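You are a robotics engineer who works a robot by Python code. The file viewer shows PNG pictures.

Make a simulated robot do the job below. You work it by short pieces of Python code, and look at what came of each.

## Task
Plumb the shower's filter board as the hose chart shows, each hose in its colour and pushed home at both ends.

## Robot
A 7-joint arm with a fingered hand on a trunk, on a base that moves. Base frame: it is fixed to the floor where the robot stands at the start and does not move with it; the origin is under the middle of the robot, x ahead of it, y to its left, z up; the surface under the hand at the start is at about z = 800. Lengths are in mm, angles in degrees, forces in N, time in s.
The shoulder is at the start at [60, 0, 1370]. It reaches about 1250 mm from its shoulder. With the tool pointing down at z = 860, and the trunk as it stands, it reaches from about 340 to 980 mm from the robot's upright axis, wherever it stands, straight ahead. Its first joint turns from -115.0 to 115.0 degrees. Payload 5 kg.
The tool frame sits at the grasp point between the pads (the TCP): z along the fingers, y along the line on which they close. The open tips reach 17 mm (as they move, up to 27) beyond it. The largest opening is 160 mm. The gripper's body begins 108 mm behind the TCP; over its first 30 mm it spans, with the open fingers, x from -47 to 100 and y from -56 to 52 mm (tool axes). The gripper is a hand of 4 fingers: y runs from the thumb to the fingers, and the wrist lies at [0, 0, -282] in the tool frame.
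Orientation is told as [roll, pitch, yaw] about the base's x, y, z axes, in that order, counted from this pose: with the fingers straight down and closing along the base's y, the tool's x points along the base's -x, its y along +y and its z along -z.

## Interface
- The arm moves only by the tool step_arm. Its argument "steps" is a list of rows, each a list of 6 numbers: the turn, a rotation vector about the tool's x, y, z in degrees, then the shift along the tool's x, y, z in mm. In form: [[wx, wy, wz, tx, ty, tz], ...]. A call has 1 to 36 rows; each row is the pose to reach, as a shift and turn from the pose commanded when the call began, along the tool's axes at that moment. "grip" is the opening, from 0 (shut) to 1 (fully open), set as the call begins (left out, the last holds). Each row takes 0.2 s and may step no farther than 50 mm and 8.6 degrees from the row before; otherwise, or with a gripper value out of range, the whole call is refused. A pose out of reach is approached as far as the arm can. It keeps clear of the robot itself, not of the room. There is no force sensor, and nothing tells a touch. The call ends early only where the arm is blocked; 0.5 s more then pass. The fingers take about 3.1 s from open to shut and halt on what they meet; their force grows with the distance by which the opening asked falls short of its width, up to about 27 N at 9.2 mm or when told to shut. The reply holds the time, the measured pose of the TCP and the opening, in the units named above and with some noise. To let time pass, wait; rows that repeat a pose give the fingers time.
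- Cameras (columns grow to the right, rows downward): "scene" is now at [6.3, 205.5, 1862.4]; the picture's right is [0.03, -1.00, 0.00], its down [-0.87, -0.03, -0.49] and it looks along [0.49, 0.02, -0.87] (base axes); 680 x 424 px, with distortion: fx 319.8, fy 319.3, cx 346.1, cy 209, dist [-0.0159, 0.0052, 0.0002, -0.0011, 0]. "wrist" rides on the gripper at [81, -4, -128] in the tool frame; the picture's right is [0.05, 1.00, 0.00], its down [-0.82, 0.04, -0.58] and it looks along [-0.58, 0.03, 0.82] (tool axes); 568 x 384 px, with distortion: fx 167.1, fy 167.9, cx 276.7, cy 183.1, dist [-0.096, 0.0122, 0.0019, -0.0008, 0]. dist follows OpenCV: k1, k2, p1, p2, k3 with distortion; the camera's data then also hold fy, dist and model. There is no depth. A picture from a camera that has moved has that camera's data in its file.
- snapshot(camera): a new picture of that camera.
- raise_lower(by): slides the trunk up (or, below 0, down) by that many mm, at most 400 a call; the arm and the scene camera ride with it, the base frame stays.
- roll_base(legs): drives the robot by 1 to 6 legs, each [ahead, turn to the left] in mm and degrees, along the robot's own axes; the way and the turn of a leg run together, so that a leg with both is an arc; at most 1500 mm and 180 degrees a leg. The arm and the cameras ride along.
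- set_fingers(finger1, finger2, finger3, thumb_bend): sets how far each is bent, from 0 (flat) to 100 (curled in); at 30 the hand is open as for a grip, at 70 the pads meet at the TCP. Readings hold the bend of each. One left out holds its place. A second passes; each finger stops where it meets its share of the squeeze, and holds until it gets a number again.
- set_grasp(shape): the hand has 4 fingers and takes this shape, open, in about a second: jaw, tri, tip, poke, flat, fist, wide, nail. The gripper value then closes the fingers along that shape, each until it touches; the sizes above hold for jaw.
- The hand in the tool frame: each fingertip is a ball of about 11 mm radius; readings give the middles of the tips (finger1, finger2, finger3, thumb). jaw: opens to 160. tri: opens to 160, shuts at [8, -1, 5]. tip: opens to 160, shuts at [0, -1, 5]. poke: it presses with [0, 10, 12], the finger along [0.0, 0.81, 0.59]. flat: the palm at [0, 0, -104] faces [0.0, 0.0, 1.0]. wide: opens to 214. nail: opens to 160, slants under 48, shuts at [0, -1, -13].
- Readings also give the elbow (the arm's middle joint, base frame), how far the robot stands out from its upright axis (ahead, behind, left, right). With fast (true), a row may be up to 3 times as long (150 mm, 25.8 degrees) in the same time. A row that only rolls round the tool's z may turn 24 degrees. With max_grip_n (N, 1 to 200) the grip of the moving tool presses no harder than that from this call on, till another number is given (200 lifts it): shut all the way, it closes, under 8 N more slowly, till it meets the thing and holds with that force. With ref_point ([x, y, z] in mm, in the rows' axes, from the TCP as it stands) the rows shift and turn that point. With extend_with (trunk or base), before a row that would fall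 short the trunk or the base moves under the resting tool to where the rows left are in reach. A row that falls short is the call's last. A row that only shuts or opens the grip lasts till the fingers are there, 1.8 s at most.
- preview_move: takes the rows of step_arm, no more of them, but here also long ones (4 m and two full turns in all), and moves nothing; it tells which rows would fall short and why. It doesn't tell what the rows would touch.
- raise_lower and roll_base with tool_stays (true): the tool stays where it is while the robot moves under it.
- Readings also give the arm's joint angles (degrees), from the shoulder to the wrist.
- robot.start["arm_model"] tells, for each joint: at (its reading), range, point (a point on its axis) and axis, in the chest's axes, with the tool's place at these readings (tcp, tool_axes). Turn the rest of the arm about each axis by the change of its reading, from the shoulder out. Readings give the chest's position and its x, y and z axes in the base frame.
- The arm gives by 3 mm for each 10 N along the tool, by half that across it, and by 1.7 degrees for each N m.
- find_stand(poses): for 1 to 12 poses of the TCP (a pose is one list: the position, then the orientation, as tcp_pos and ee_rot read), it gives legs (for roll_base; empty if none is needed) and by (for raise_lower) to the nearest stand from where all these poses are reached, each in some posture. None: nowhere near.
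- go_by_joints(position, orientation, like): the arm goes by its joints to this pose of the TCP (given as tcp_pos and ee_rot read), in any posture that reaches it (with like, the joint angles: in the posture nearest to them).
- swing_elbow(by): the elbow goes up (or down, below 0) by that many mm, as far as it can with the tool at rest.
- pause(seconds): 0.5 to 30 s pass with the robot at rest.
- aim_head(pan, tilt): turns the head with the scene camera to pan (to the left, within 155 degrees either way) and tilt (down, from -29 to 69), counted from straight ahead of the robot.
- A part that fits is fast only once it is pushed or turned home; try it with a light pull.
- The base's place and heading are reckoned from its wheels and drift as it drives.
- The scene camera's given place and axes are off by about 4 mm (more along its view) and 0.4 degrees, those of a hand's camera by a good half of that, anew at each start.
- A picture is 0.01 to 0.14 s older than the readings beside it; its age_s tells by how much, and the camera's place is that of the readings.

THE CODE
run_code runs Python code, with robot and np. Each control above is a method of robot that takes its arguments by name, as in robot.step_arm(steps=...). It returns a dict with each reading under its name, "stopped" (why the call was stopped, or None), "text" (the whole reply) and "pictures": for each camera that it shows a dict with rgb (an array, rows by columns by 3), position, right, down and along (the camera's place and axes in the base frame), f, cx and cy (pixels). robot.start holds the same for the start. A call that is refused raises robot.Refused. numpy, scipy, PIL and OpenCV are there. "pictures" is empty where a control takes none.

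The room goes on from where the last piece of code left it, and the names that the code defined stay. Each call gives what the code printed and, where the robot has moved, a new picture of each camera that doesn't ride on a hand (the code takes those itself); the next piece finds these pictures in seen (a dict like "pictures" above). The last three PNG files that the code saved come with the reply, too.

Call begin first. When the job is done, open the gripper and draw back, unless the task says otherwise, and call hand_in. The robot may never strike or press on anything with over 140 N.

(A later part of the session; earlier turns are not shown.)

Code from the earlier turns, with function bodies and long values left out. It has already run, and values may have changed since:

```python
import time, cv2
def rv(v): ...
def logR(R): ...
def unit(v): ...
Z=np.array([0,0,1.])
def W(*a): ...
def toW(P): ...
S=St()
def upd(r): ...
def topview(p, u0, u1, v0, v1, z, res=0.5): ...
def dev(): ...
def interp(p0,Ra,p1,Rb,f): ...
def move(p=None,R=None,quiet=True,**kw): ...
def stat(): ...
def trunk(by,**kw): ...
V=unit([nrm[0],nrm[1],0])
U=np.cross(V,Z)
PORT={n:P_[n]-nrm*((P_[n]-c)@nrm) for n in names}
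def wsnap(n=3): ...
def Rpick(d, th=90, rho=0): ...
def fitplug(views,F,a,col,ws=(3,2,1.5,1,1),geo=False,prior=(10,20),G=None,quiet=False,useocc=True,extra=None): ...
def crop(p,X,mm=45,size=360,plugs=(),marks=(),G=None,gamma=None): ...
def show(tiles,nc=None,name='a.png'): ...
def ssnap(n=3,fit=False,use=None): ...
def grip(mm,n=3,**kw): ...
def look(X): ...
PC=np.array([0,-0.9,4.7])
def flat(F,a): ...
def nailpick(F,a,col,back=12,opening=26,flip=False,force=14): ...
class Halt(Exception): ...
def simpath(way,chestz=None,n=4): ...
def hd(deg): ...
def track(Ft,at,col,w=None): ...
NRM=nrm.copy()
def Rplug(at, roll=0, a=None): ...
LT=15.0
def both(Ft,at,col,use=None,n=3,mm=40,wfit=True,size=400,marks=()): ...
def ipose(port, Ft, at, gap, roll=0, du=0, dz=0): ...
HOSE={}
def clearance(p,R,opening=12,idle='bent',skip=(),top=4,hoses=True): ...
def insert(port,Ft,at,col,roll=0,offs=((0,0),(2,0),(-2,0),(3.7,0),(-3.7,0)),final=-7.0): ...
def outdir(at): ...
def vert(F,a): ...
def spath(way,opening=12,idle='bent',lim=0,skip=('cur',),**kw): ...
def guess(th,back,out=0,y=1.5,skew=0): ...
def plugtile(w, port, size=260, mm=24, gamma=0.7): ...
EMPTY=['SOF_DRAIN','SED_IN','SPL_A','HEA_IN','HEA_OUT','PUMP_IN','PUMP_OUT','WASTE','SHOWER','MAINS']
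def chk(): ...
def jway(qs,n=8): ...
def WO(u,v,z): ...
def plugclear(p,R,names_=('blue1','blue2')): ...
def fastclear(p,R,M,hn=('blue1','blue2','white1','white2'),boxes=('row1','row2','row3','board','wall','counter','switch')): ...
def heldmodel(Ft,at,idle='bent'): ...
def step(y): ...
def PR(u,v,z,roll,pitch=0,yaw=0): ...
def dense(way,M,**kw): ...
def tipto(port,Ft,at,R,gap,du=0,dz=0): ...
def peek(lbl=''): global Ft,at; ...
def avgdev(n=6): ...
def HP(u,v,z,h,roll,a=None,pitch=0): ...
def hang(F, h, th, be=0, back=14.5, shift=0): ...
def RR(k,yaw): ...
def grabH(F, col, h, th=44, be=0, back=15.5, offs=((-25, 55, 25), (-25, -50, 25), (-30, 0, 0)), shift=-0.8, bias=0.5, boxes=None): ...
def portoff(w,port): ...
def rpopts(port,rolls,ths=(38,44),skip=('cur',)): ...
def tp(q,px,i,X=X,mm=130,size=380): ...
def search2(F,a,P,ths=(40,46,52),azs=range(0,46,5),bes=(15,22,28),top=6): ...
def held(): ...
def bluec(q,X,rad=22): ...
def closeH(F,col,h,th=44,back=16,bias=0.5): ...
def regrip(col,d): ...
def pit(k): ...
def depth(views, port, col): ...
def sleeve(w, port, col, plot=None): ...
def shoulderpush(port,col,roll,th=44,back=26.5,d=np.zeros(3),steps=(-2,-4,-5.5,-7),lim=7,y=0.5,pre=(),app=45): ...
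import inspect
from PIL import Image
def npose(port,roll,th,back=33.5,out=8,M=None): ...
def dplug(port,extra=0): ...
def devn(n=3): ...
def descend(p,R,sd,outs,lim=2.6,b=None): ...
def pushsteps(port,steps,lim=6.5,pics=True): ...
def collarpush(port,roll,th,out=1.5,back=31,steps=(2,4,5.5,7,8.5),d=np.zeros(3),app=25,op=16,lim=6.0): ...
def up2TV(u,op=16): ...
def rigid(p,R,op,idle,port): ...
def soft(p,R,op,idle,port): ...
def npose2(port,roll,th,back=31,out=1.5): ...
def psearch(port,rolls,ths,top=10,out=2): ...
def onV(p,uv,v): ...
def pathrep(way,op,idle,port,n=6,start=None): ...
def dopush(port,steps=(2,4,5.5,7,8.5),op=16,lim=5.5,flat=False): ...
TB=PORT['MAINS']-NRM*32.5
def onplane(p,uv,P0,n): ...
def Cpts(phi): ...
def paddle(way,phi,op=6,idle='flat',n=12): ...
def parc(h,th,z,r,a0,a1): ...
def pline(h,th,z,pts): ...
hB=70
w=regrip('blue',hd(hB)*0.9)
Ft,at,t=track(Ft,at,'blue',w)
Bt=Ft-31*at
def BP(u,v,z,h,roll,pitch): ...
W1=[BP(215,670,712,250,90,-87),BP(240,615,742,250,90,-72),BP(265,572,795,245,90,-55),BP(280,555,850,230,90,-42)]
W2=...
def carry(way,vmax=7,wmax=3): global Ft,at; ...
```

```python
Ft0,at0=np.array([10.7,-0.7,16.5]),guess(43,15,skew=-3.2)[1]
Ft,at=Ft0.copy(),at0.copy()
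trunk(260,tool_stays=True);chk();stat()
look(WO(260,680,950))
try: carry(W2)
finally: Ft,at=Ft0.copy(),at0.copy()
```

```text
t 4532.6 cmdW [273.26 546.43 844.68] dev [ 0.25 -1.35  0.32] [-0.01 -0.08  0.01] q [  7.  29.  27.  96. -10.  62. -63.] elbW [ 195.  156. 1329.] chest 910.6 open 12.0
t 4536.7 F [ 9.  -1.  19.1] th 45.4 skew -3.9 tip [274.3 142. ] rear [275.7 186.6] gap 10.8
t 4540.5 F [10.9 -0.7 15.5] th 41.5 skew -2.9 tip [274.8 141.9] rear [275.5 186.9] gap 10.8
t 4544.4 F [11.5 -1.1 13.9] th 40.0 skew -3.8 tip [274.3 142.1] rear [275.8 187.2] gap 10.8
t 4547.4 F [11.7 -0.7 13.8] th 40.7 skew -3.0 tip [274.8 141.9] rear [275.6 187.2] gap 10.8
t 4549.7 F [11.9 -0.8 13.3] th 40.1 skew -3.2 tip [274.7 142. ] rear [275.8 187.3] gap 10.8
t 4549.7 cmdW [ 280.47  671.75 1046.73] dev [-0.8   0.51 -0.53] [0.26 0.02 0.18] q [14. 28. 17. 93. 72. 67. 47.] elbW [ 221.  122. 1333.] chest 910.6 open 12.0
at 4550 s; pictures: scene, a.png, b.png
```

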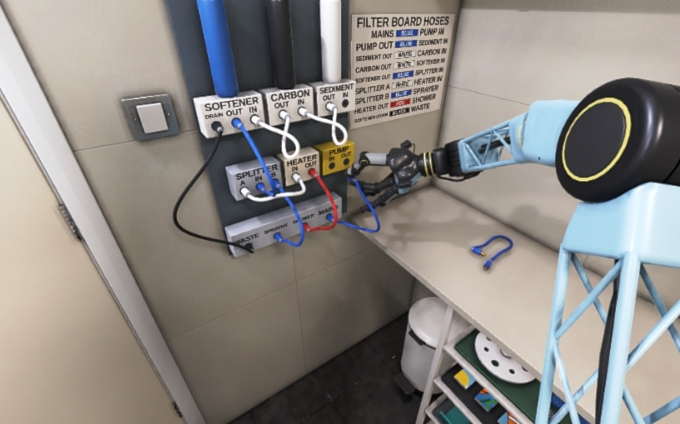

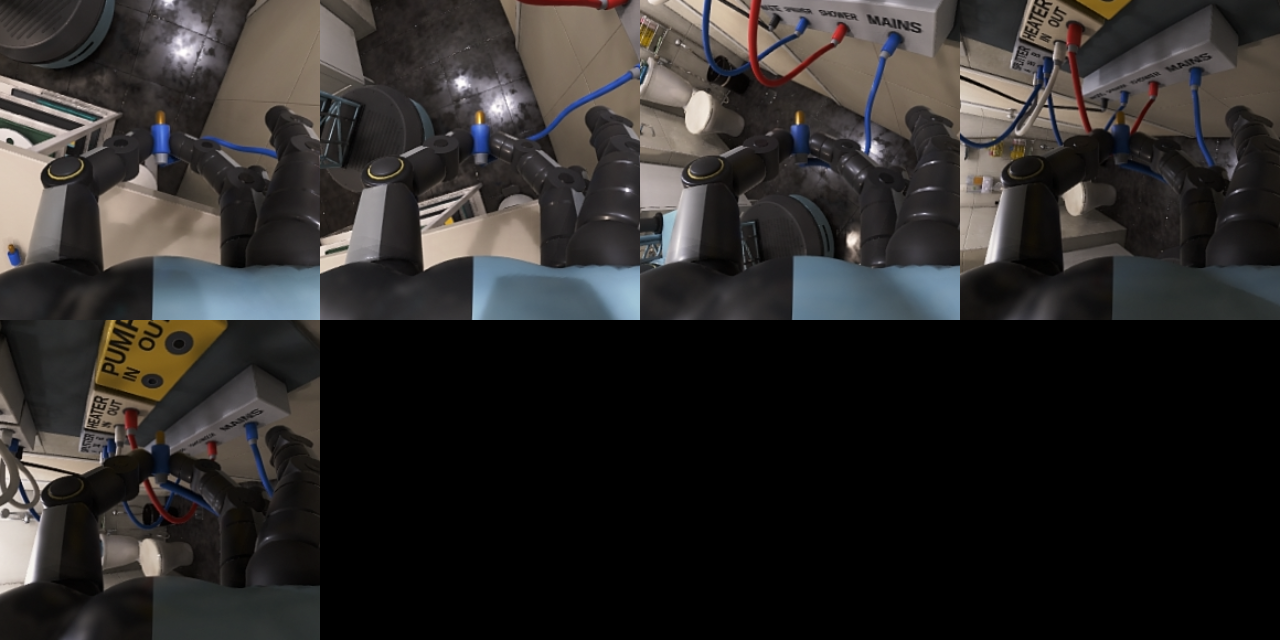

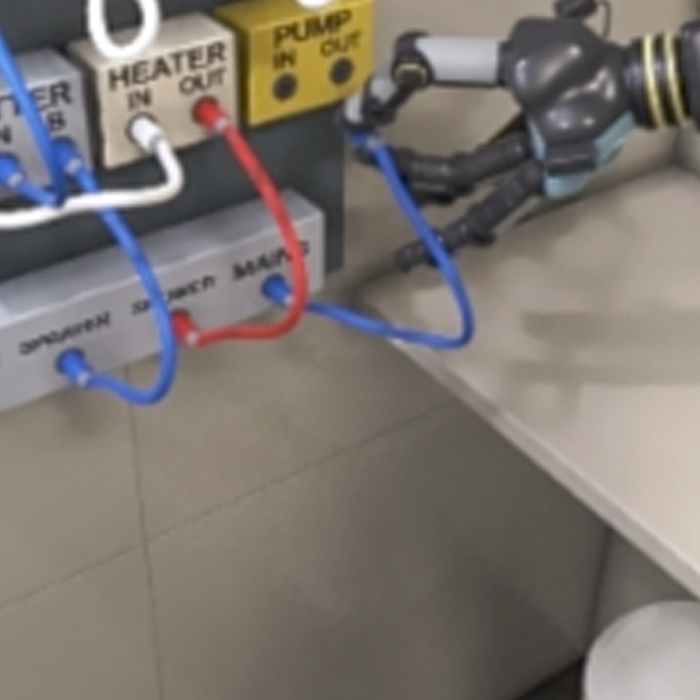

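```python
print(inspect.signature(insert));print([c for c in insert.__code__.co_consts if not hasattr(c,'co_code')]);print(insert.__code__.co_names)
rl=12
spath([ipose('PUMP_IN',Ft,at,50,rl),ipose('PUMP_IN',Ft,at,LT+10,rl)],vmax=6,wmax=3,hold=3);chk()
Ft1,at1,t=both(Ft,at,'blue',size=450,marks=[PORT['PUMP_IN']],use=['PUMP_IN','PUMP_OUT','SED_IN']);show(t)
portoff(wsnap(4),'PUMP_IN');print(toW(dev()[0]))
```

```text
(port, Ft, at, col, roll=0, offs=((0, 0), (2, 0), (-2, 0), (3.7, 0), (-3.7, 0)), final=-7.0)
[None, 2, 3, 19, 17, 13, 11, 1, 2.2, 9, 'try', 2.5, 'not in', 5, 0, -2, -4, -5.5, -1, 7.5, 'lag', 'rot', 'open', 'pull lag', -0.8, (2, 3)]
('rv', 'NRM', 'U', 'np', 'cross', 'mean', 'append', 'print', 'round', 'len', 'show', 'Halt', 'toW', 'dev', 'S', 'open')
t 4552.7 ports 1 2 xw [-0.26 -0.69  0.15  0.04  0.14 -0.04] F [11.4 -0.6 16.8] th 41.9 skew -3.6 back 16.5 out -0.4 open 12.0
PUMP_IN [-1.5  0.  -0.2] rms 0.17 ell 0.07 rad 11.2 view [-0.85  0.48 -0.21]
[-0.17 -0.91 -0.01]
at 4553 s; pictures: scene, a.png
```

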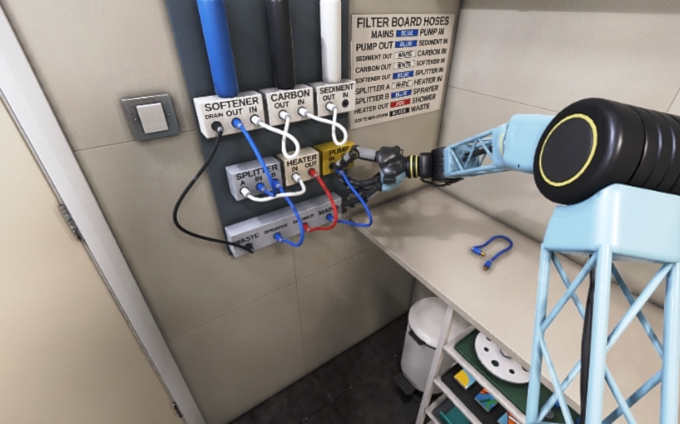

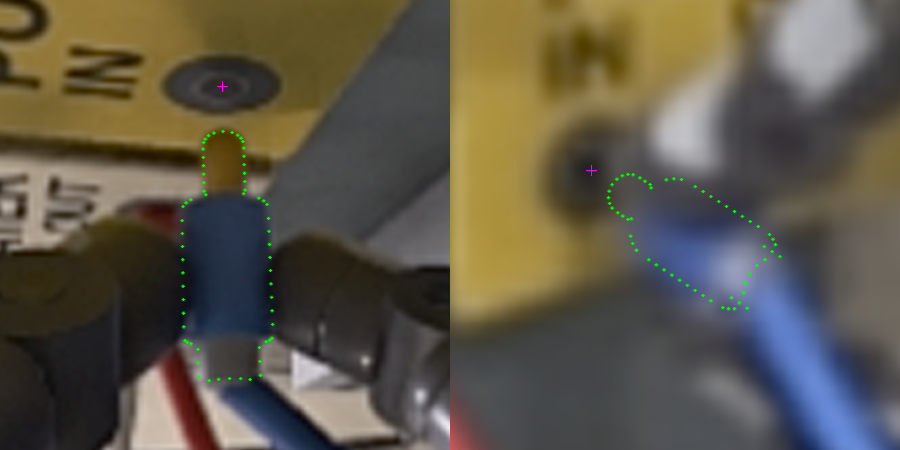

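```python
def ins2(port,Ft,at,roll,du=0,dz=0,gs=(17,13,11,9,5,2,0,-2,-4,-5.5,-7)):
    b=[];T=[]
    try:
        for g_ in (21,19):
            move(*ipose(port,Ft,at,g_,roll,du,dz),vmax=3);b.append(dev()[0]@NRM)
        b=np.mean(b);l=[]
        for g_ in gs:
            move(*ipose(port,Ft,at,g_,roll,du,dz),vmax=3);lag=b-dev()[0]@NRM;l.append((g_,round(float(lag),1)))
            if g_ in(11,5,0,-2,-4,-5.5,-7): T.append(plugtile(wsnap(3),port,300,gamma=0.6))
            chk()
            if g_>=9 and lag>2.8: move(*ipose(port,Ft,at,19,roll,du,dz),vmax=3);raise Halt('not in')
            if lag>7.5: break
    finally:
        print(l,S.open,toW(dev()[0]).round(1),toW(dev()[1]).round(1))
        if T: show(T,4)
Ft,at=(Ft1+Ft0)/2,unit(at1+at0)
ins2('PUMP_IN',Ft,at,rl,du=-0.7)
```

```text
[(17, 0.1), (13, 1.7), (11, 0.6), (9, 2.0), (5, 2.2), (2, 2.4), (0, 3.9), (-2, 2.3), (-4, 4.1), (-5.5, 5.4), (-7, 6.8)] 12.5 [ 1.2 -6.7  1. ] [ 0.3 -0.4  0.3]
at 4563 s; pictures: scene, a.png
```

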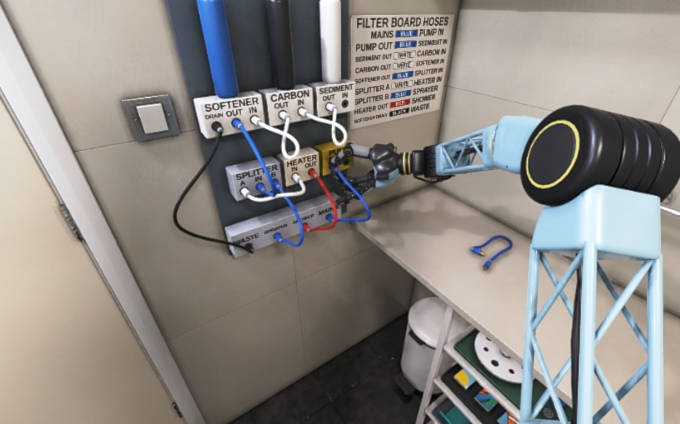

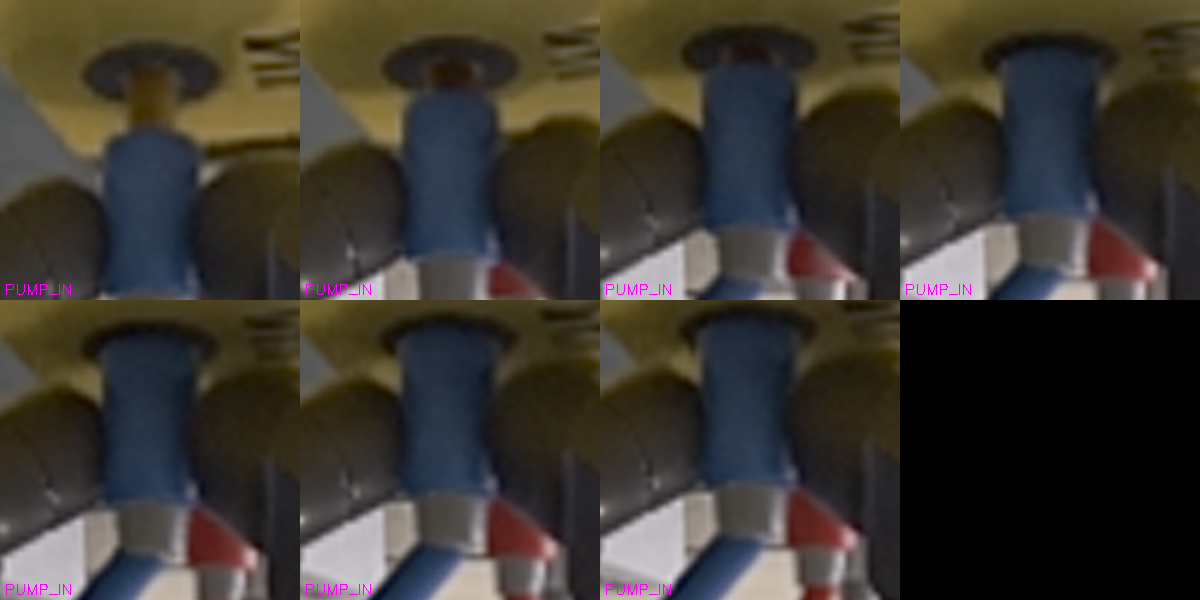

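```python
move(*ipose('PUMP_IN',Ft,at,-1,rl,-0.7),vmax=3);grip(27,5,max_grip_n=200)
p_,R_=S.cp.copy(),S.cR.copy();sd=rv(-NRM*rl)@U
spath([(p_-NRM*3+sd*3,R_),(p_-NRM*8+sd*35,R_),(p_-NRM*25+sd*70+Z*15,R_)],27,'flat',vmax=5,lim=0,hold=1)
EMPTY=[n for n in EMPTY if n!='PUMP_IN']
Rg=Rplug(guess(76,16)[1],3)
way=[(WO(335,690,1060),Rg)];pathrep(way,27,'flat','PUMP_OUT');spath(way,27,'flat',vmax=10,wmax=4,hold=3,lim=4)
w=wsnap(5);s=ssnap(3);stat()
show([plugtile(w,n,380) for n in ('PUMP_IN','HEA_OUT','MAINS')],3,'a.png');Xb=WO(200,700,1000);Image.fromarray(crop(s,Xb,300,900,gamma=0.8)).save('b.png')
```

```text
[ 337.  699. 1060.] ('th/row2', 30) ('th/white2', 103.0)
t 4573.2 cmdW [ 336.7   698.86 1060.  ] dev [-0.63 -1.17 -0.4 ] [-0.2   0.02 -0.21] q [ 11.  60.  22.  45.  64. 108.  76.] elbW [ 341.  252. 1127.] chest 911.1 open 28.5
at 4573 s; pictures: scene, a.png, b.png
```

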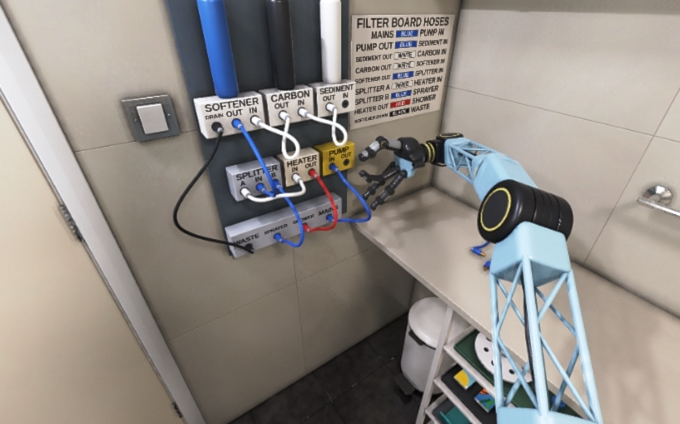

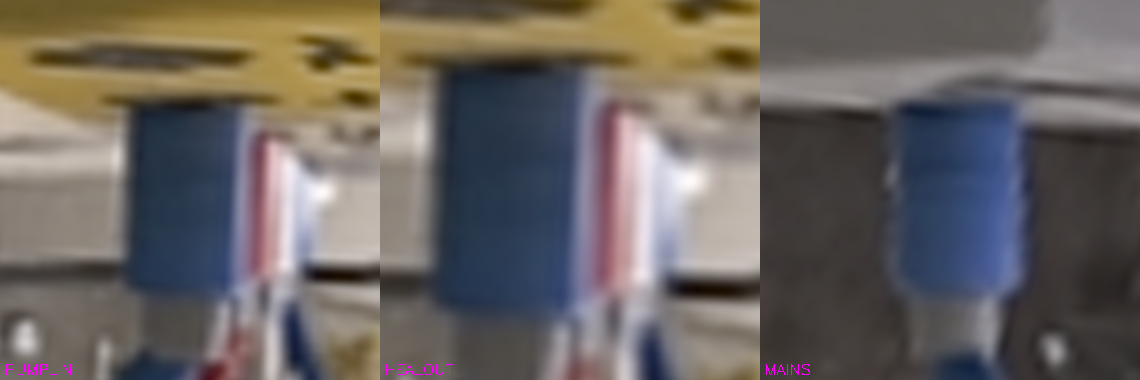

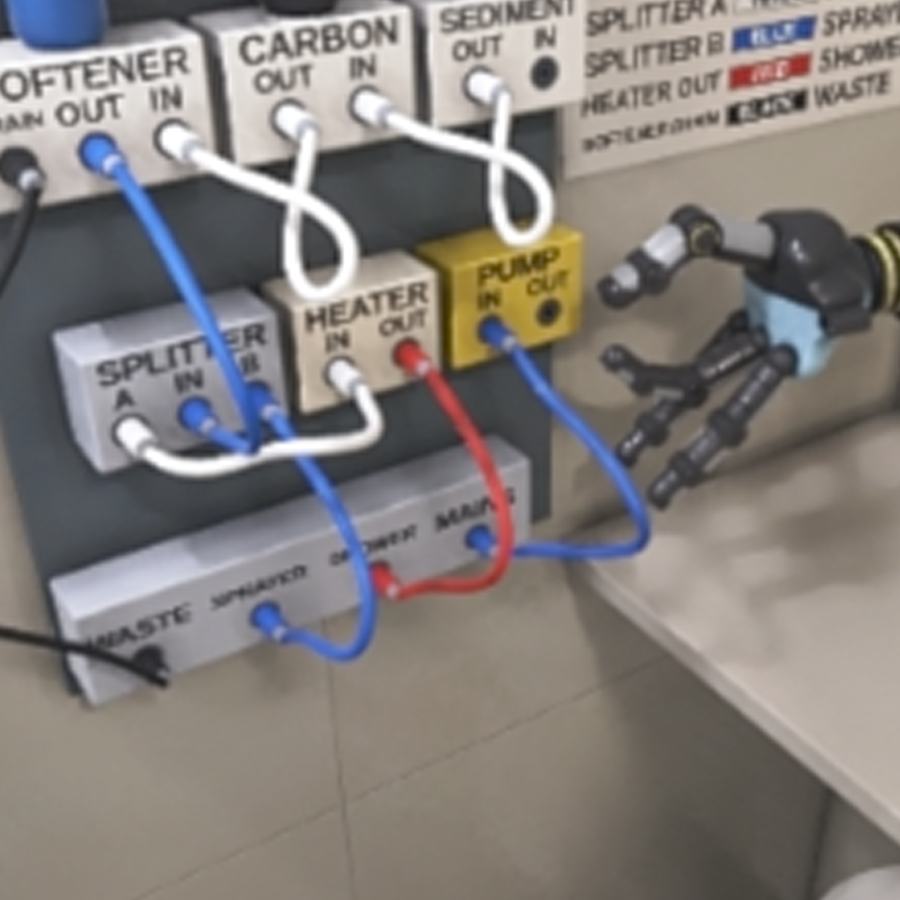

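```python
spath([(WO(400,620,1060),Rplug(at,20))],27,'flat',vmax=15,wmax=5,hold=1,lim=4)
```

```text
at 4576 s; pictures: scene
```

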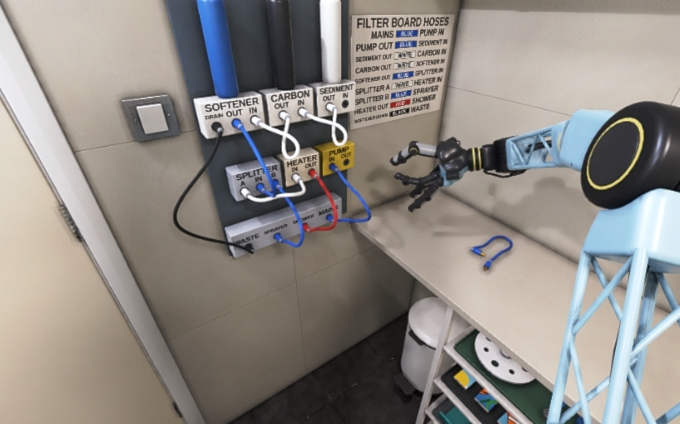

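```python
RA=Rpick(hd(190),90)
way=[(W(480,520,1020),interp(S.cp,S.cR,S.cp,RA,0.5)[1]),(W(570,400,930),RA)];pathrep(way,70,'flat','SED_IN');simpath(way)
grip(70,1);spath(way,70,'flat',vmax=25,wmax=6,hold=3,lim=10);stat()
w=wsnap(4);look(W(600,420,800));s=ssnap(4)
show([topview(w,500,760,300,500,806,0.4),topview(s,500,760,300,500,806,0.4)])
```

```text
[ 480.  520. 1020.] ('wrist/backwall', 56) ('th/white2', 163.6)
[570. 400. 930.] ('wrist/backwall', 67) ('cam/white2', 286.0)
[ 480.  520. 1020.] [ 19.  46.  15.  51.  26. 109.   8.] 0.0 elb [ 335.  165. 1228.] wr [ 672.  481. 1222.]
[570. 400. 930.] [ 23.  28.  16.  83.  -8.  70. -55.] 0.0 elb [ 249.   88. 1330.] wr [ 570.  400. 1212.]
t 4583.1 cmdW [570. 400. 930.] dev [ 0.63 -0.13 -1.6 ] [0.3  0.05 0.01] q [ 23.  28.  14.  83.  -7.  70. -56.] elbW [ 246.   91. 1332.] chest 911.2 open 69.3
at 4584 s; pictures: scene, a.png
```

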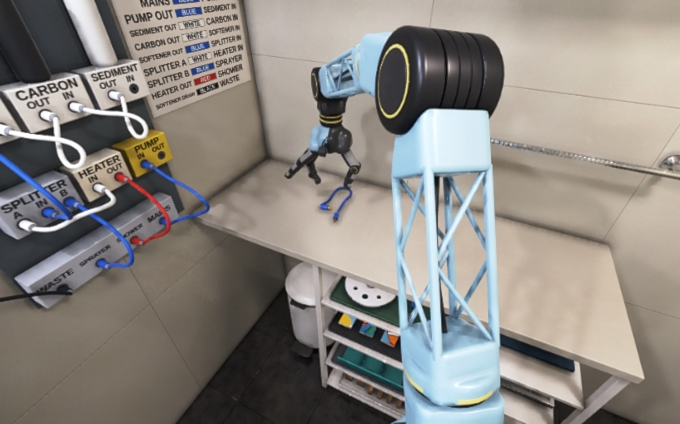

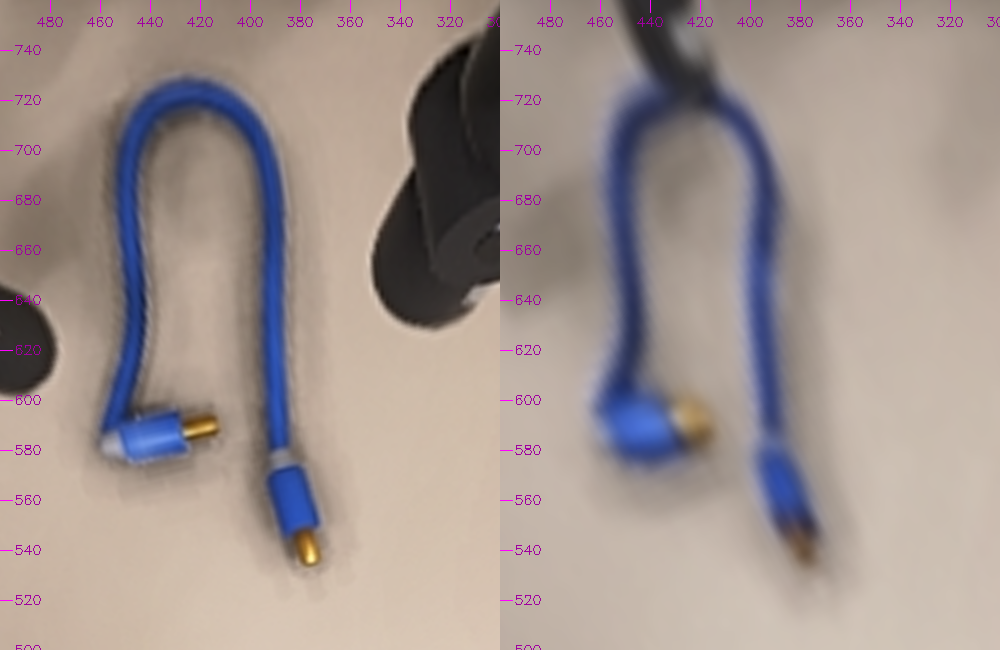

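```python
FA,aA=fitplug([w],W(548,379,807),hd(196),'blue',extra=flat,ws=(5,3,2,1,1));print(toW(FA),np.degrees(np.arctan2(aA@V,aA@U)))
Ft,at,t=nailpick(FA,aA,'blue');stat()
w=wsnap(3);s=ssnap(3)
show([t,crop(w,S.cp,140,600,gamma=0.8),crop(s,S.cp+U*60,140,600,gamma=0.8)][1:])
```

```text
plug F [547.86 379.32 806.83] a [-0.953, -0.302, -0.005] [(67, 0.1)] sd [0.13 0.09 0.3  0.46 1.33]
[547.86 379.32 806.83] -162.41300043786538
plug F [547.62 380.77 806.82] a [-0.954, -0.298, 0.038] [(68, 0.09)] sd [0.14 0.06 0.29 0.37 0.96]
dev [0.71 0.18 0.7 ]
[29.4, 104.4, 1.6] [-0.1, 14.2, -11.7] [-29.9, 108.9, -1.9] [0.0, -19.2, -14.7] open 9.7 bend [17.0, 73.0, 15.0, 58.0]
t 4597.8 F [12.1 -1.2 -9.2] th 92.3 skew 0.6 tip [275.3 151.9] rear [272.5 194.8] gap 12.5
t 4597.8 cmdW [558.76 385.3  822.  ] dev [ 0.72 -0.13 -0.4 ] [-0.13  0.07  0.16] q [ 24.  31.  15.  93.  -9.  57. -62.] elbW [ 265.   93. 1315.] chest 911.2 open 9.7
at 4598 s; pictures: scene, a.png
```

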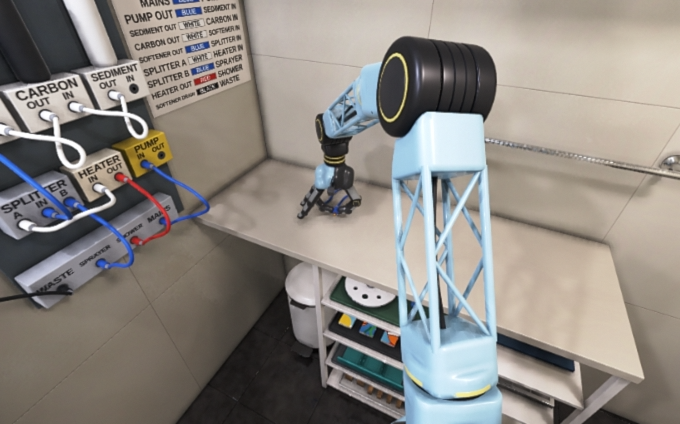

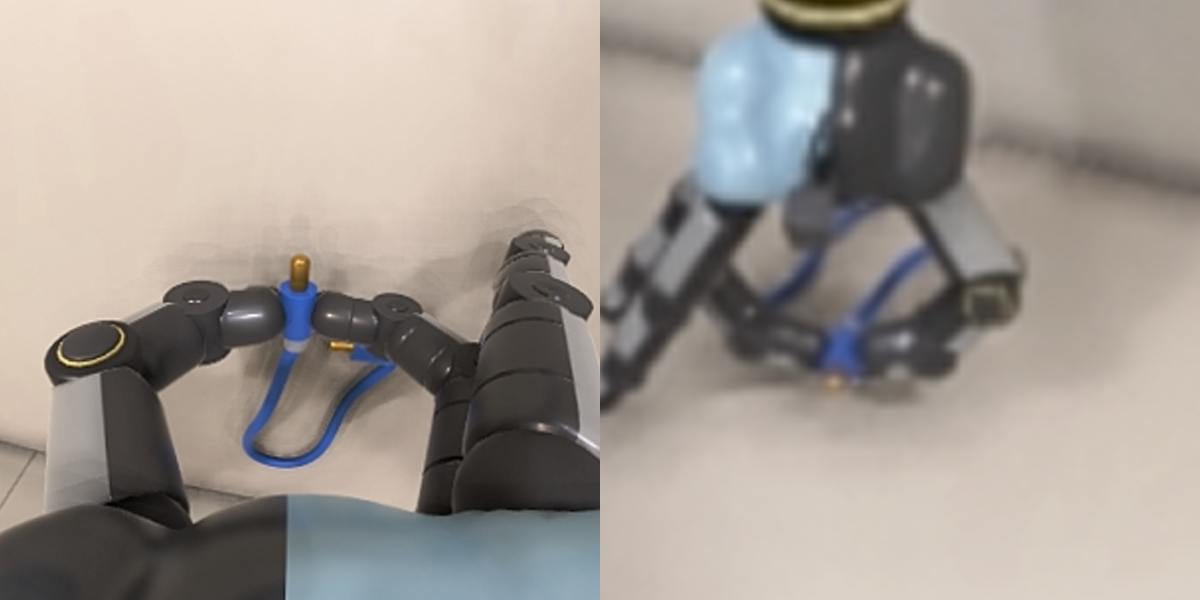

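```python
T=[]
for u,v,h in ((545,395,175),(520,415,160)):
    move(W(u,v,822),Rpick(hd(h)),vmax=6,wmax=2.5,hold=1);chk();w=wsnap(3);T.append(crop(w,S.cp,140,500,gamma=0.8))
T.append(cv2.resize(topview(w,480,760,250,530,806,0.5),(500,500)));show(T)
```

```text
at 4602 s; pictures: scene, a.png
```

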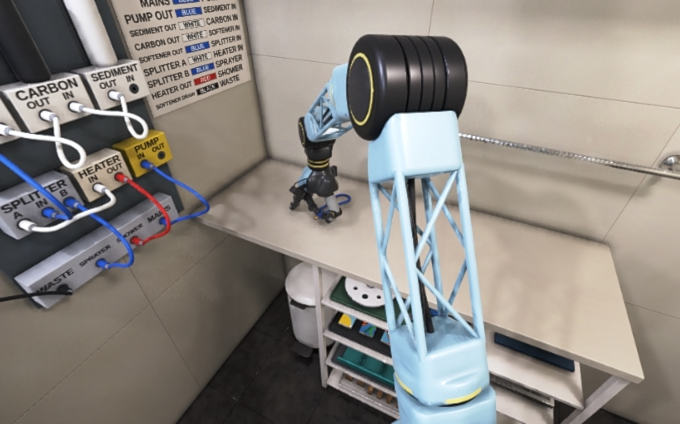

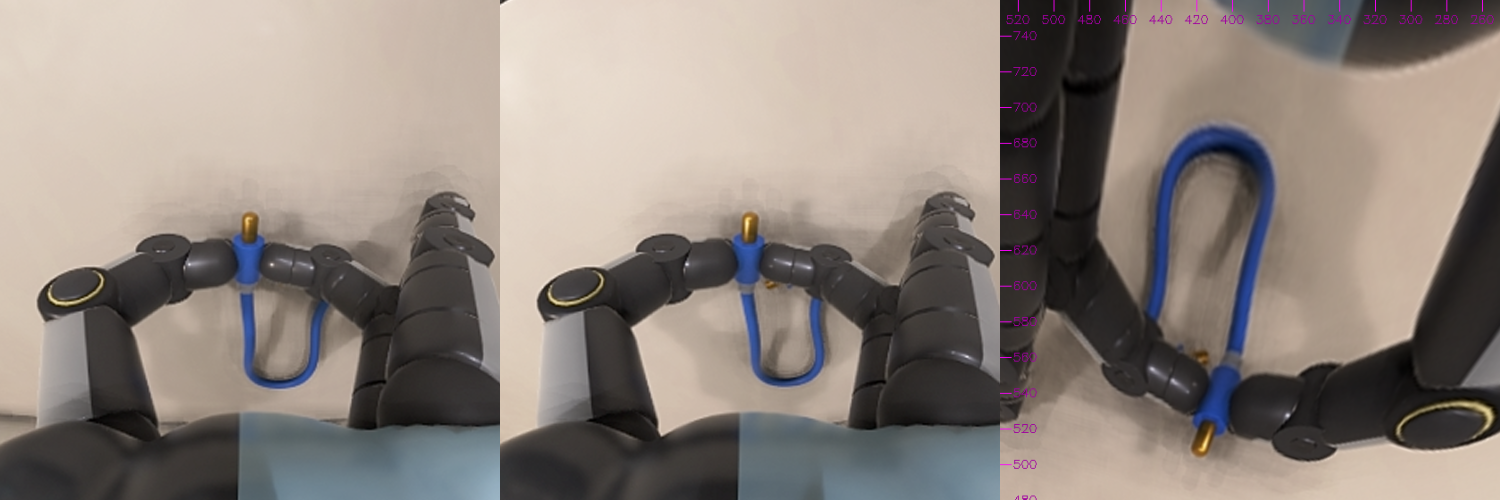

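```python
T=[]
for u,v,h in ((520,425,140),(520,430,120)):
    move(W(u,v,822),Rpick(hd(h)),vmax=6,wmax=2.5,hold=1);chk();w=wsnap(3);T.append(cv2.resize(topview(w,480,760,250,530,806,0.5),(500,500)))
T.append(crop(w,S.cp,140,500,gamma=0.8));show(T);stat()
```

```text
t 4607.5 cmdW [520. 430. 822.] dev [-0.23  0.52 -0.2 ] [-0.01  0.22  0.21] q [ 7. 30. -2. 93.  1. 57. 12.] elbW [ 221.  152. 1320.] chest 911.2 open 9.8
at 4608 s; pictures: scene, a.png
```

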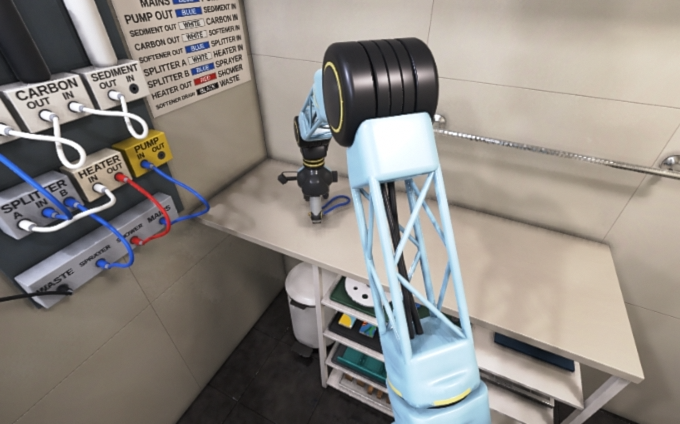

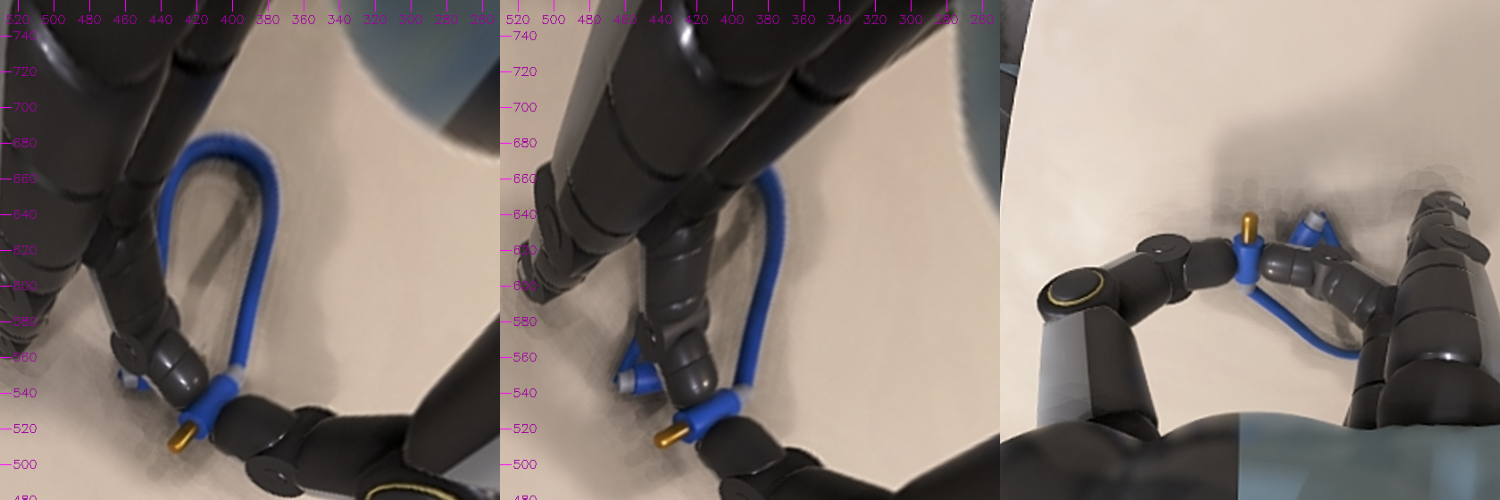

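```python
Ftn,atn=np.array([12.1,-1.2,-9.2]),np.array([1.,0,-0.03]);Btn=Ftn-31*atn
def NB(u,v,z,h,pitch=0):
    R=rv(np.cross(hd(h),Z)*pitch)@Rpick(hd(h));return W(u,v,z)-R@Btn,R
b=toW(S.cp+S.cR@Btn);print(b)
T=[]
for u,v,h in ((b[0]-8,b[1]+5,165),(490,437,192),(440,463,195),(400,484,195)):
    move(*NB(u,v,b[2],h),vmax=6,wmax=3,hold=1);chk()
    if u<495: w=wsnap(3);T.append(cv2.resize(topview(w,340,680,330,610,806,0.5),(412,500)))
show(T);stat()
```

```text
[528.41 413.03 830.27]
t 4619.6 cmdW [381.43 480.27 822.  ] dev [-0.61 -1.05  0.1 ] [ 0.05 -0.19  0.11] q [  9.  26.  16. 102.  -9.  54. -42.] elbW [ 194.  131. 1344.] chest 911.2 open 9.8
at 4620 s; pictures: scene, a.png
```

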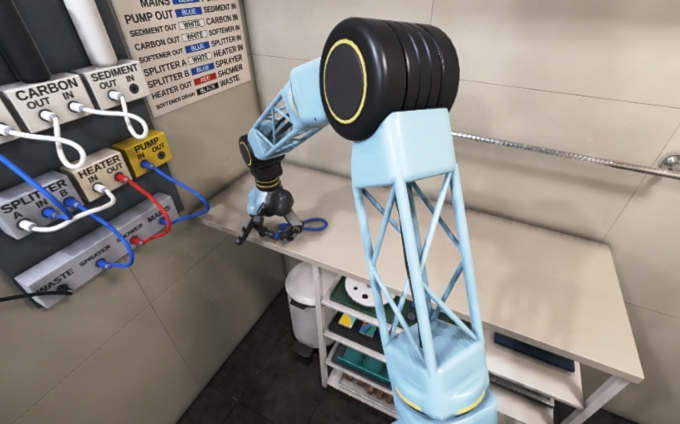

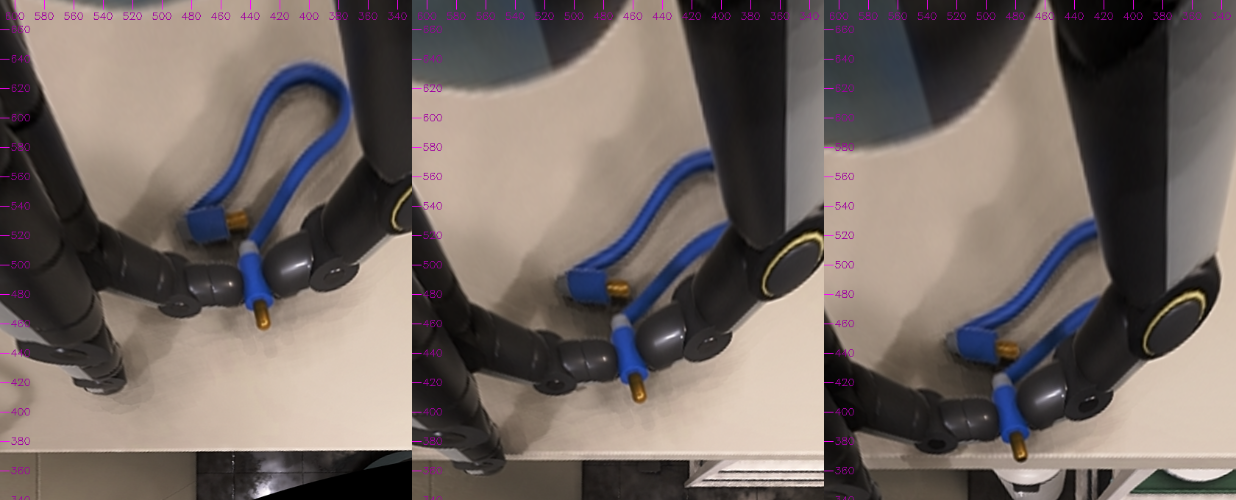

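```python
wayE=[NB(370,484,828,195),NB(346,482,826,195),NB(345,482,815,195,-25),NB(345,482,801,195,-46)]
for p_,R_ in wayE: print(toW(p_).round(),clearance(p_,R_,12,'bent',top=3),clearance(p_,R_,40,'flat',top=3))
print('hang',np.linalg.norm(logR(wayE[-1][1]@hang(W(345,482,765),15,44)[1].T)))
simpath(wayE);simpath(wayE,780)
```

```text
[351. 480. 820.] [('th/counter', 7), ('f3/counter', 9), ('f2/counter', 15)] [('th/counter', 5), ('f2/counter', 18), ('f3/counter', 28)]
[327. 478. 818.] [('th/counter', 27), ('f3/counter', 28), ('f2/counter', 36)] [('th/counter', 23), ('f2/counter', 40), ('f3/counter', 44)]
[332. 480. 800.] [('th/counter', 19), ('f3/counter', 24), ('f2/counter', 28)] [('th/counter', 15), ('f2/counter', 32), ('f3/counter', 44)]
[338. 481. 782.] [('th/counter', 11), ('f2/counter', 20), ('f3/counter', 21)] [('th/counter', 8), ('f2/counter', 24), ('f3/counter', 44)]
hang 2.00000000000001
[351. 480. 820.] [  7.  25.  16. 104.  -8.  53. -40.] 0.0 elb [ 179.  129. 1348.] wr [ 351.  480. 1102.]
[327. 478. 818.] [  5.  23.  16. 106.  -8.  51. -39.] 0.0 elb [ 167.  126. 1353.] wr [ 327.  478. 1100.]
[332. 480. 800.] [ -4.  19.  14. 119. -46.  35.   0.] 0.0 elb [ 118.  123. 1369.] wr [ 217.  449. 1055.]
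[338. 481. 782.] [-13.  23.  12. 128. -89.  43.  47.] 0.0 elb [ 105.  163. 1354.] wr [142. 429. 977.]
[351. 480. 820.] [  7.  18.  16.  96.  -5.  67. -43.] 0.0 elb [ 143.   92. 1242.] wr [ 351.  480. 1102.]
[327. 478. 818.] [  6.  16.  17.  98.  -5.  66. -41.] 0.0 elb [ 130.   86. 1247.] wr [ 327.  478. 1100.]
[332. 480. 800.] [ -2.  10.  16. 112. -32.  47. -16.] 0.0 elb [  80.   59. 1264.] wr [ 217.  449. 1055.]
[338. 481. 782.] [ -9.  11.  15. 123. -70.  45.  23.] 0.0 elb [  69.   72. 1262.] wr [142. 429. 977.]
at 4620 s; pictures: none, as the robot has not moved
```

```python
T=[]
for p_,R_ in wayE:
    spath([(p_,R_)],vmax=5,wmax=3,hold=1);chk();w=wsnap(2);T.append(crop(w,S.cp,110,400,gamma=0.8))
look(W(380,480,800));s=ssnap(3);show(T,4,'a.png');stat()
show([crop(s,W(400,470,800),130,600,gamma=0.8),cv2.resize(topview(s,300,560,350,610,804,0.5),(600,600))],2,'b.png')
```

```text
t 4630.0 cmdW [337.75 481.3  781.66] dev [-0.71 -1.1   0.24] [ 0.23 -0.04  0.12] q [-28.  23.  -5. 128. -86.  37.  46.] elbW [  61.  176. 1354.] chest 911.3 open 9.8
at 4630 s; pictures: scene, a.png, b.png
```

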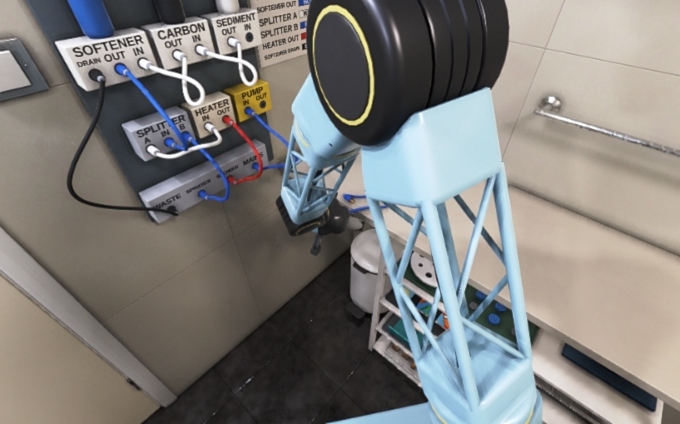

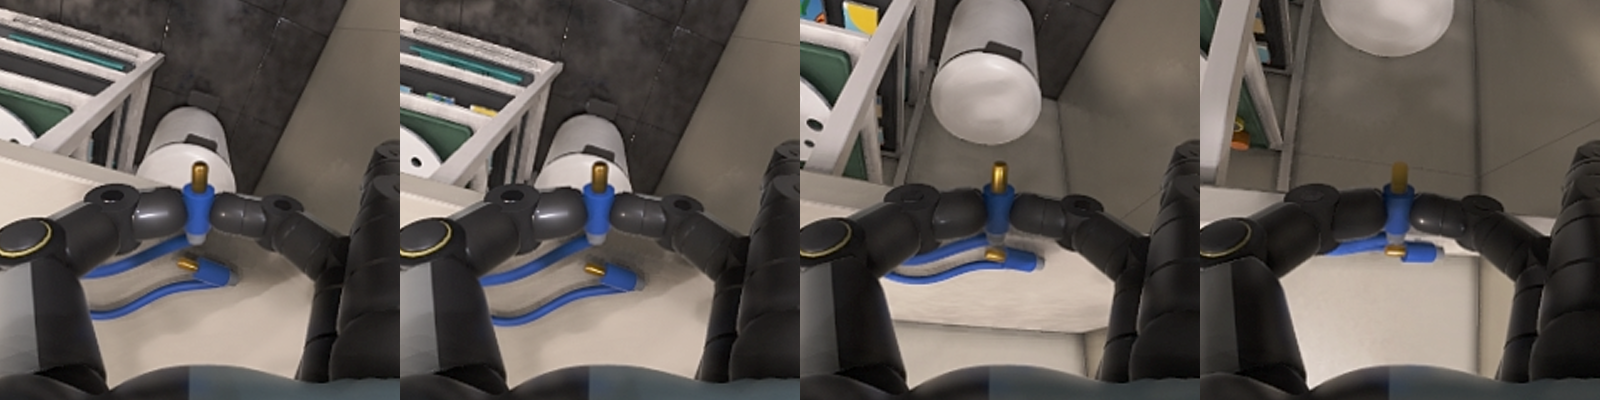

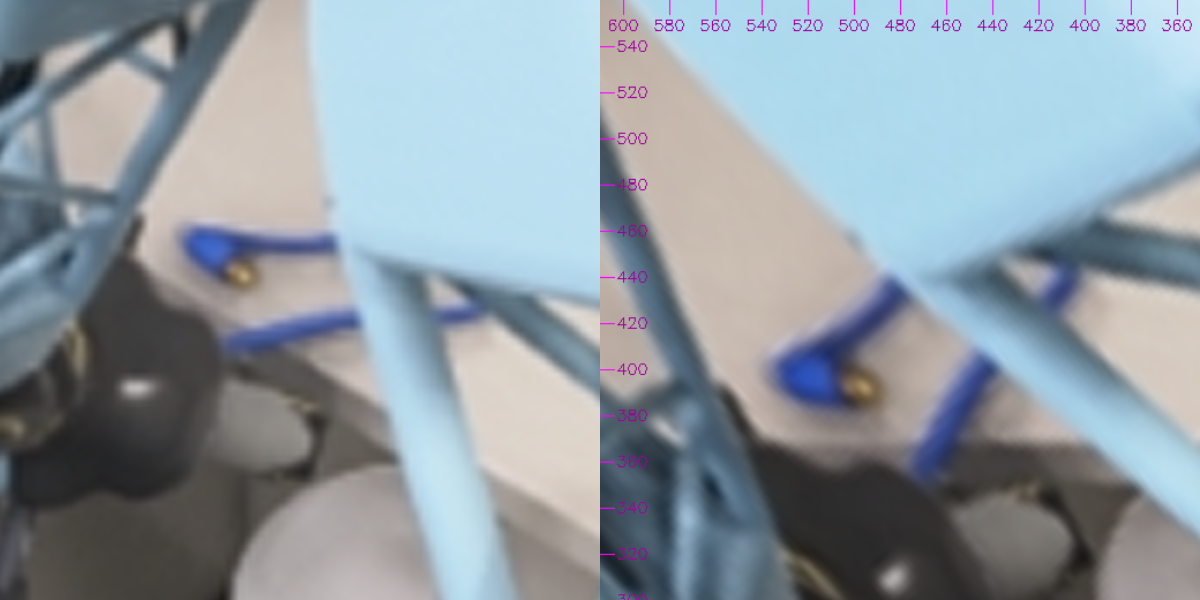

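```python
grip(0,3,max_grip_n=2);w0=wsnap(2);grip(17,5,max_grip_n=5);w1=wsnap(2);grip(26,6,max_grip_n=200);w2=wsnap(2)
move(S.cp-hd(15)*45+Z*5,None,vmax=6,hold=3);w3=wsnap(3)
show([crop(q,W(345,482,780),70,400,gamma=0.7) for q in (w0,w1,w2,w3)],4,'a.png');stat()
```

```text
t 4637.7 cmdW [294.29 469.65 786.66] dev [-0.6  -0.45 -0.06] [ 0.23 -0.04  0.12] q [-27.  21.   1. 130. -84.  41.  48.] elbW [  51.  157. 1366.] chest 911.3 open 24.9
at 4638 s; pictures: scene, a.png
```

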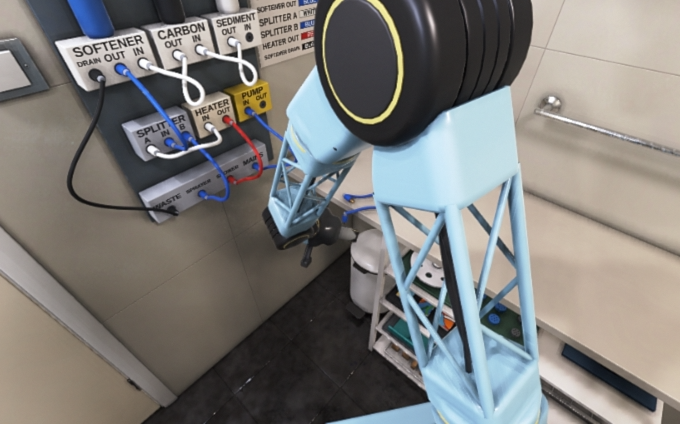

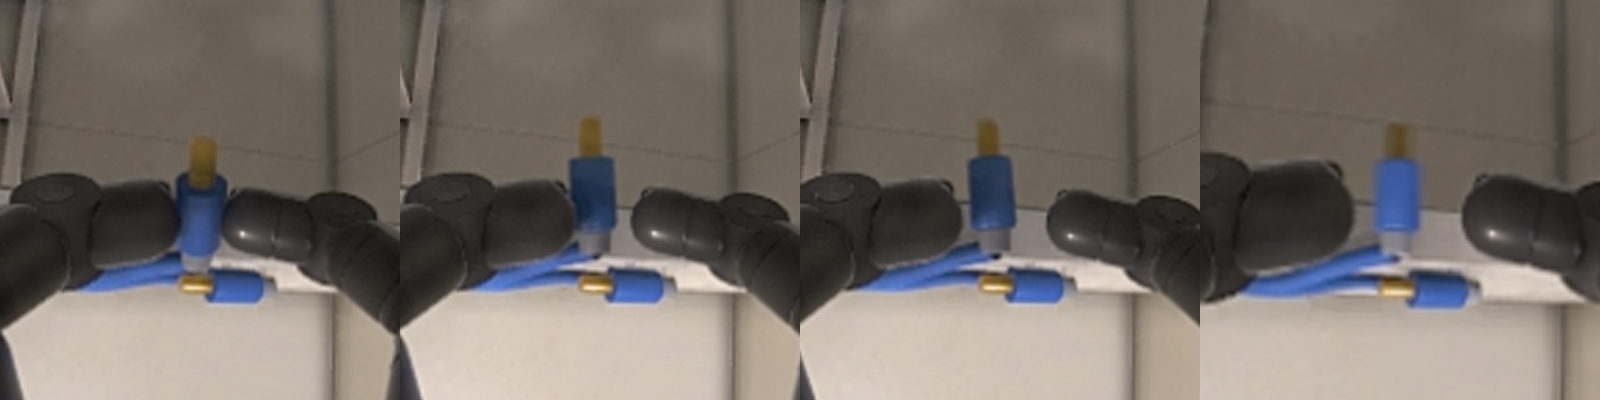

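```python
move(S.cp-hd(15)*12,None,vmax=6,hold=0)
upd(robot.set_grasp(shape='tip'));grip(30,8,max_grip_n=200)
trunk(-110,tool_stays=True);stat()
hB=15;F0=W(344,480,765);pG,RG=hang(F0,hB,44,0,15.5,-0.8);vs=[]
for x,y,z in ((-50,-55,38),(-45,38,32),(-35,0,0)):
    spath([(pG+hd(hB)*x+hd(hB+90)*y+Z*z,RG)],30,'flat',vmax=10,wmax=5,hold=5,lim=4);vs.append(wsnap(4));print(S.q.round())
F1,a1=fitplug(vs,F0,-Z,'blue',extra=vert,ws=(5,4,3,2,1.5,1,1));print(toW(F1),toW(a1))
show([crop(q,F1-14*a1,40,350,[(F1,a1)],gamma=0.55) for q in vs])
```

```text
t 4648.6 cmdW [282.7  466.55 786.66] dev [ 0.62 -1.02 -0.06] [ 0.11  0.13 -0.05] q [-26.  10.   4. 127. -69.  46.  28.] elbW [  35.   74. 1289.] chest 804.2 open 30.4
[-22.   2.   2. 131. -64.  43.  18.]
[-25.  11.   4. 120. -61.  47.  19.]
[-23.  10.   2. 126. -67.  42.  24.]
plug F [342.75 480.72 767.57] a [0.003, 0.003, -1.0] [(48, 0.19), (41, 0.12), (63, 0.17)] sd [0.3  0.07 0.17 0.31 0.63]
[342.75 480.72 767.57] [ 0.  0. -1.]
at 4658 s; pictures: scene, a.png
```

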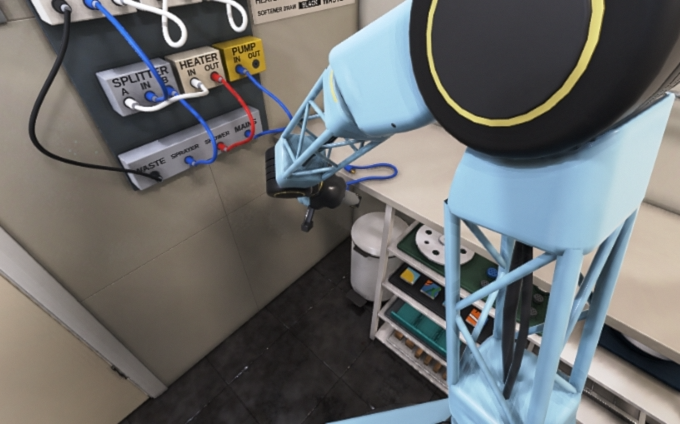

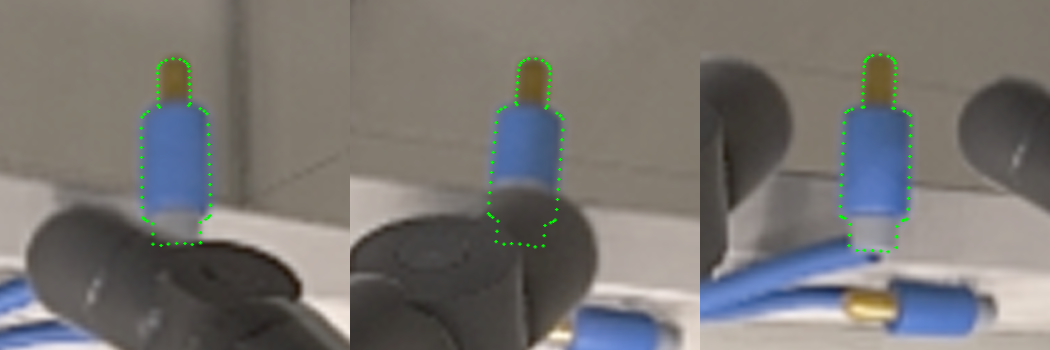

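```python
Ft,at=closeH(F1,'blue',hB,44,15.5,-0.5);stat()
```

```text
[('th/counter', 8), ('f3/counter', 20), ('f2/counter', 22)]
moved [ 2.82  1.5  -0.89] dev [ 0.09 -1.1  -1.25]
waist [14.1, 12.9, 12.3, 11.5, 11.1, 10.5] 11.5 11.3
t 4672.3 F [ 8.9 -0.2 17.6] th 42.7 skew -2.3 tip [275.4 143. ] rear [275.6 187.4] gap 11.3
back 15.490091311104758 out 2.246137487217202
t 4672.3 cmdW [339.09 479.84 786.45] dev [ 0.18 -1.07 -1.25] [ 0.04  0.12 -0.02] q [-21.  12.   1. 123. -67.  40.  21.] elbW [  54.   84. 1284.] chest 804.2 open 11.5
at 4672 s; pictures: scene, a.png
```

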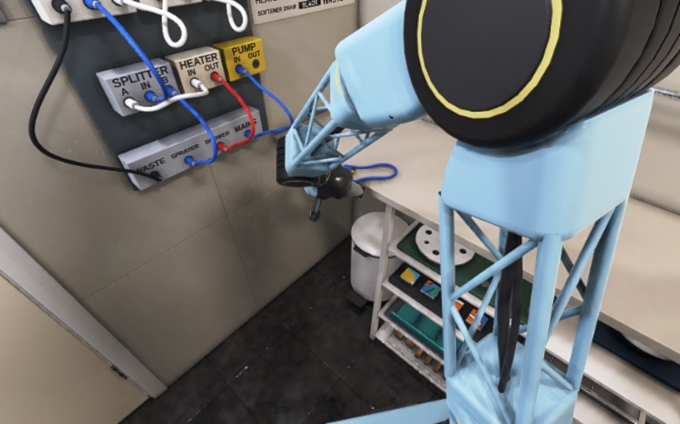

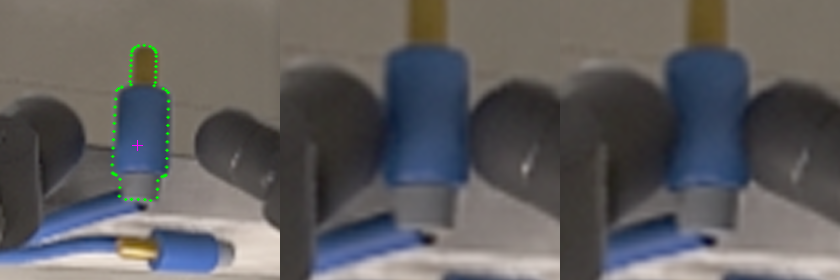

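```python
w=regrip('blue',hd(hB)*1.6)
Ft,at,t=track(Ft,at,'blue',w);print('back',(Ft-PC)@at,'out',(Ft-PC)@outdir(at))
```

```text
waist [14.3, 14.3, 12.8, 12.8, 12.6, 11.9] 12.1 11.8
t 4686.2 F [ 9.8 -1.5 17.8] th 43.0 skew -5.0 tip [273.5 141.9] rear [275.8 186.4] gap 11.8
back 16.279646579469162 out 1.7490624835548705
at 4686 s; pictures: scene, a.png
```

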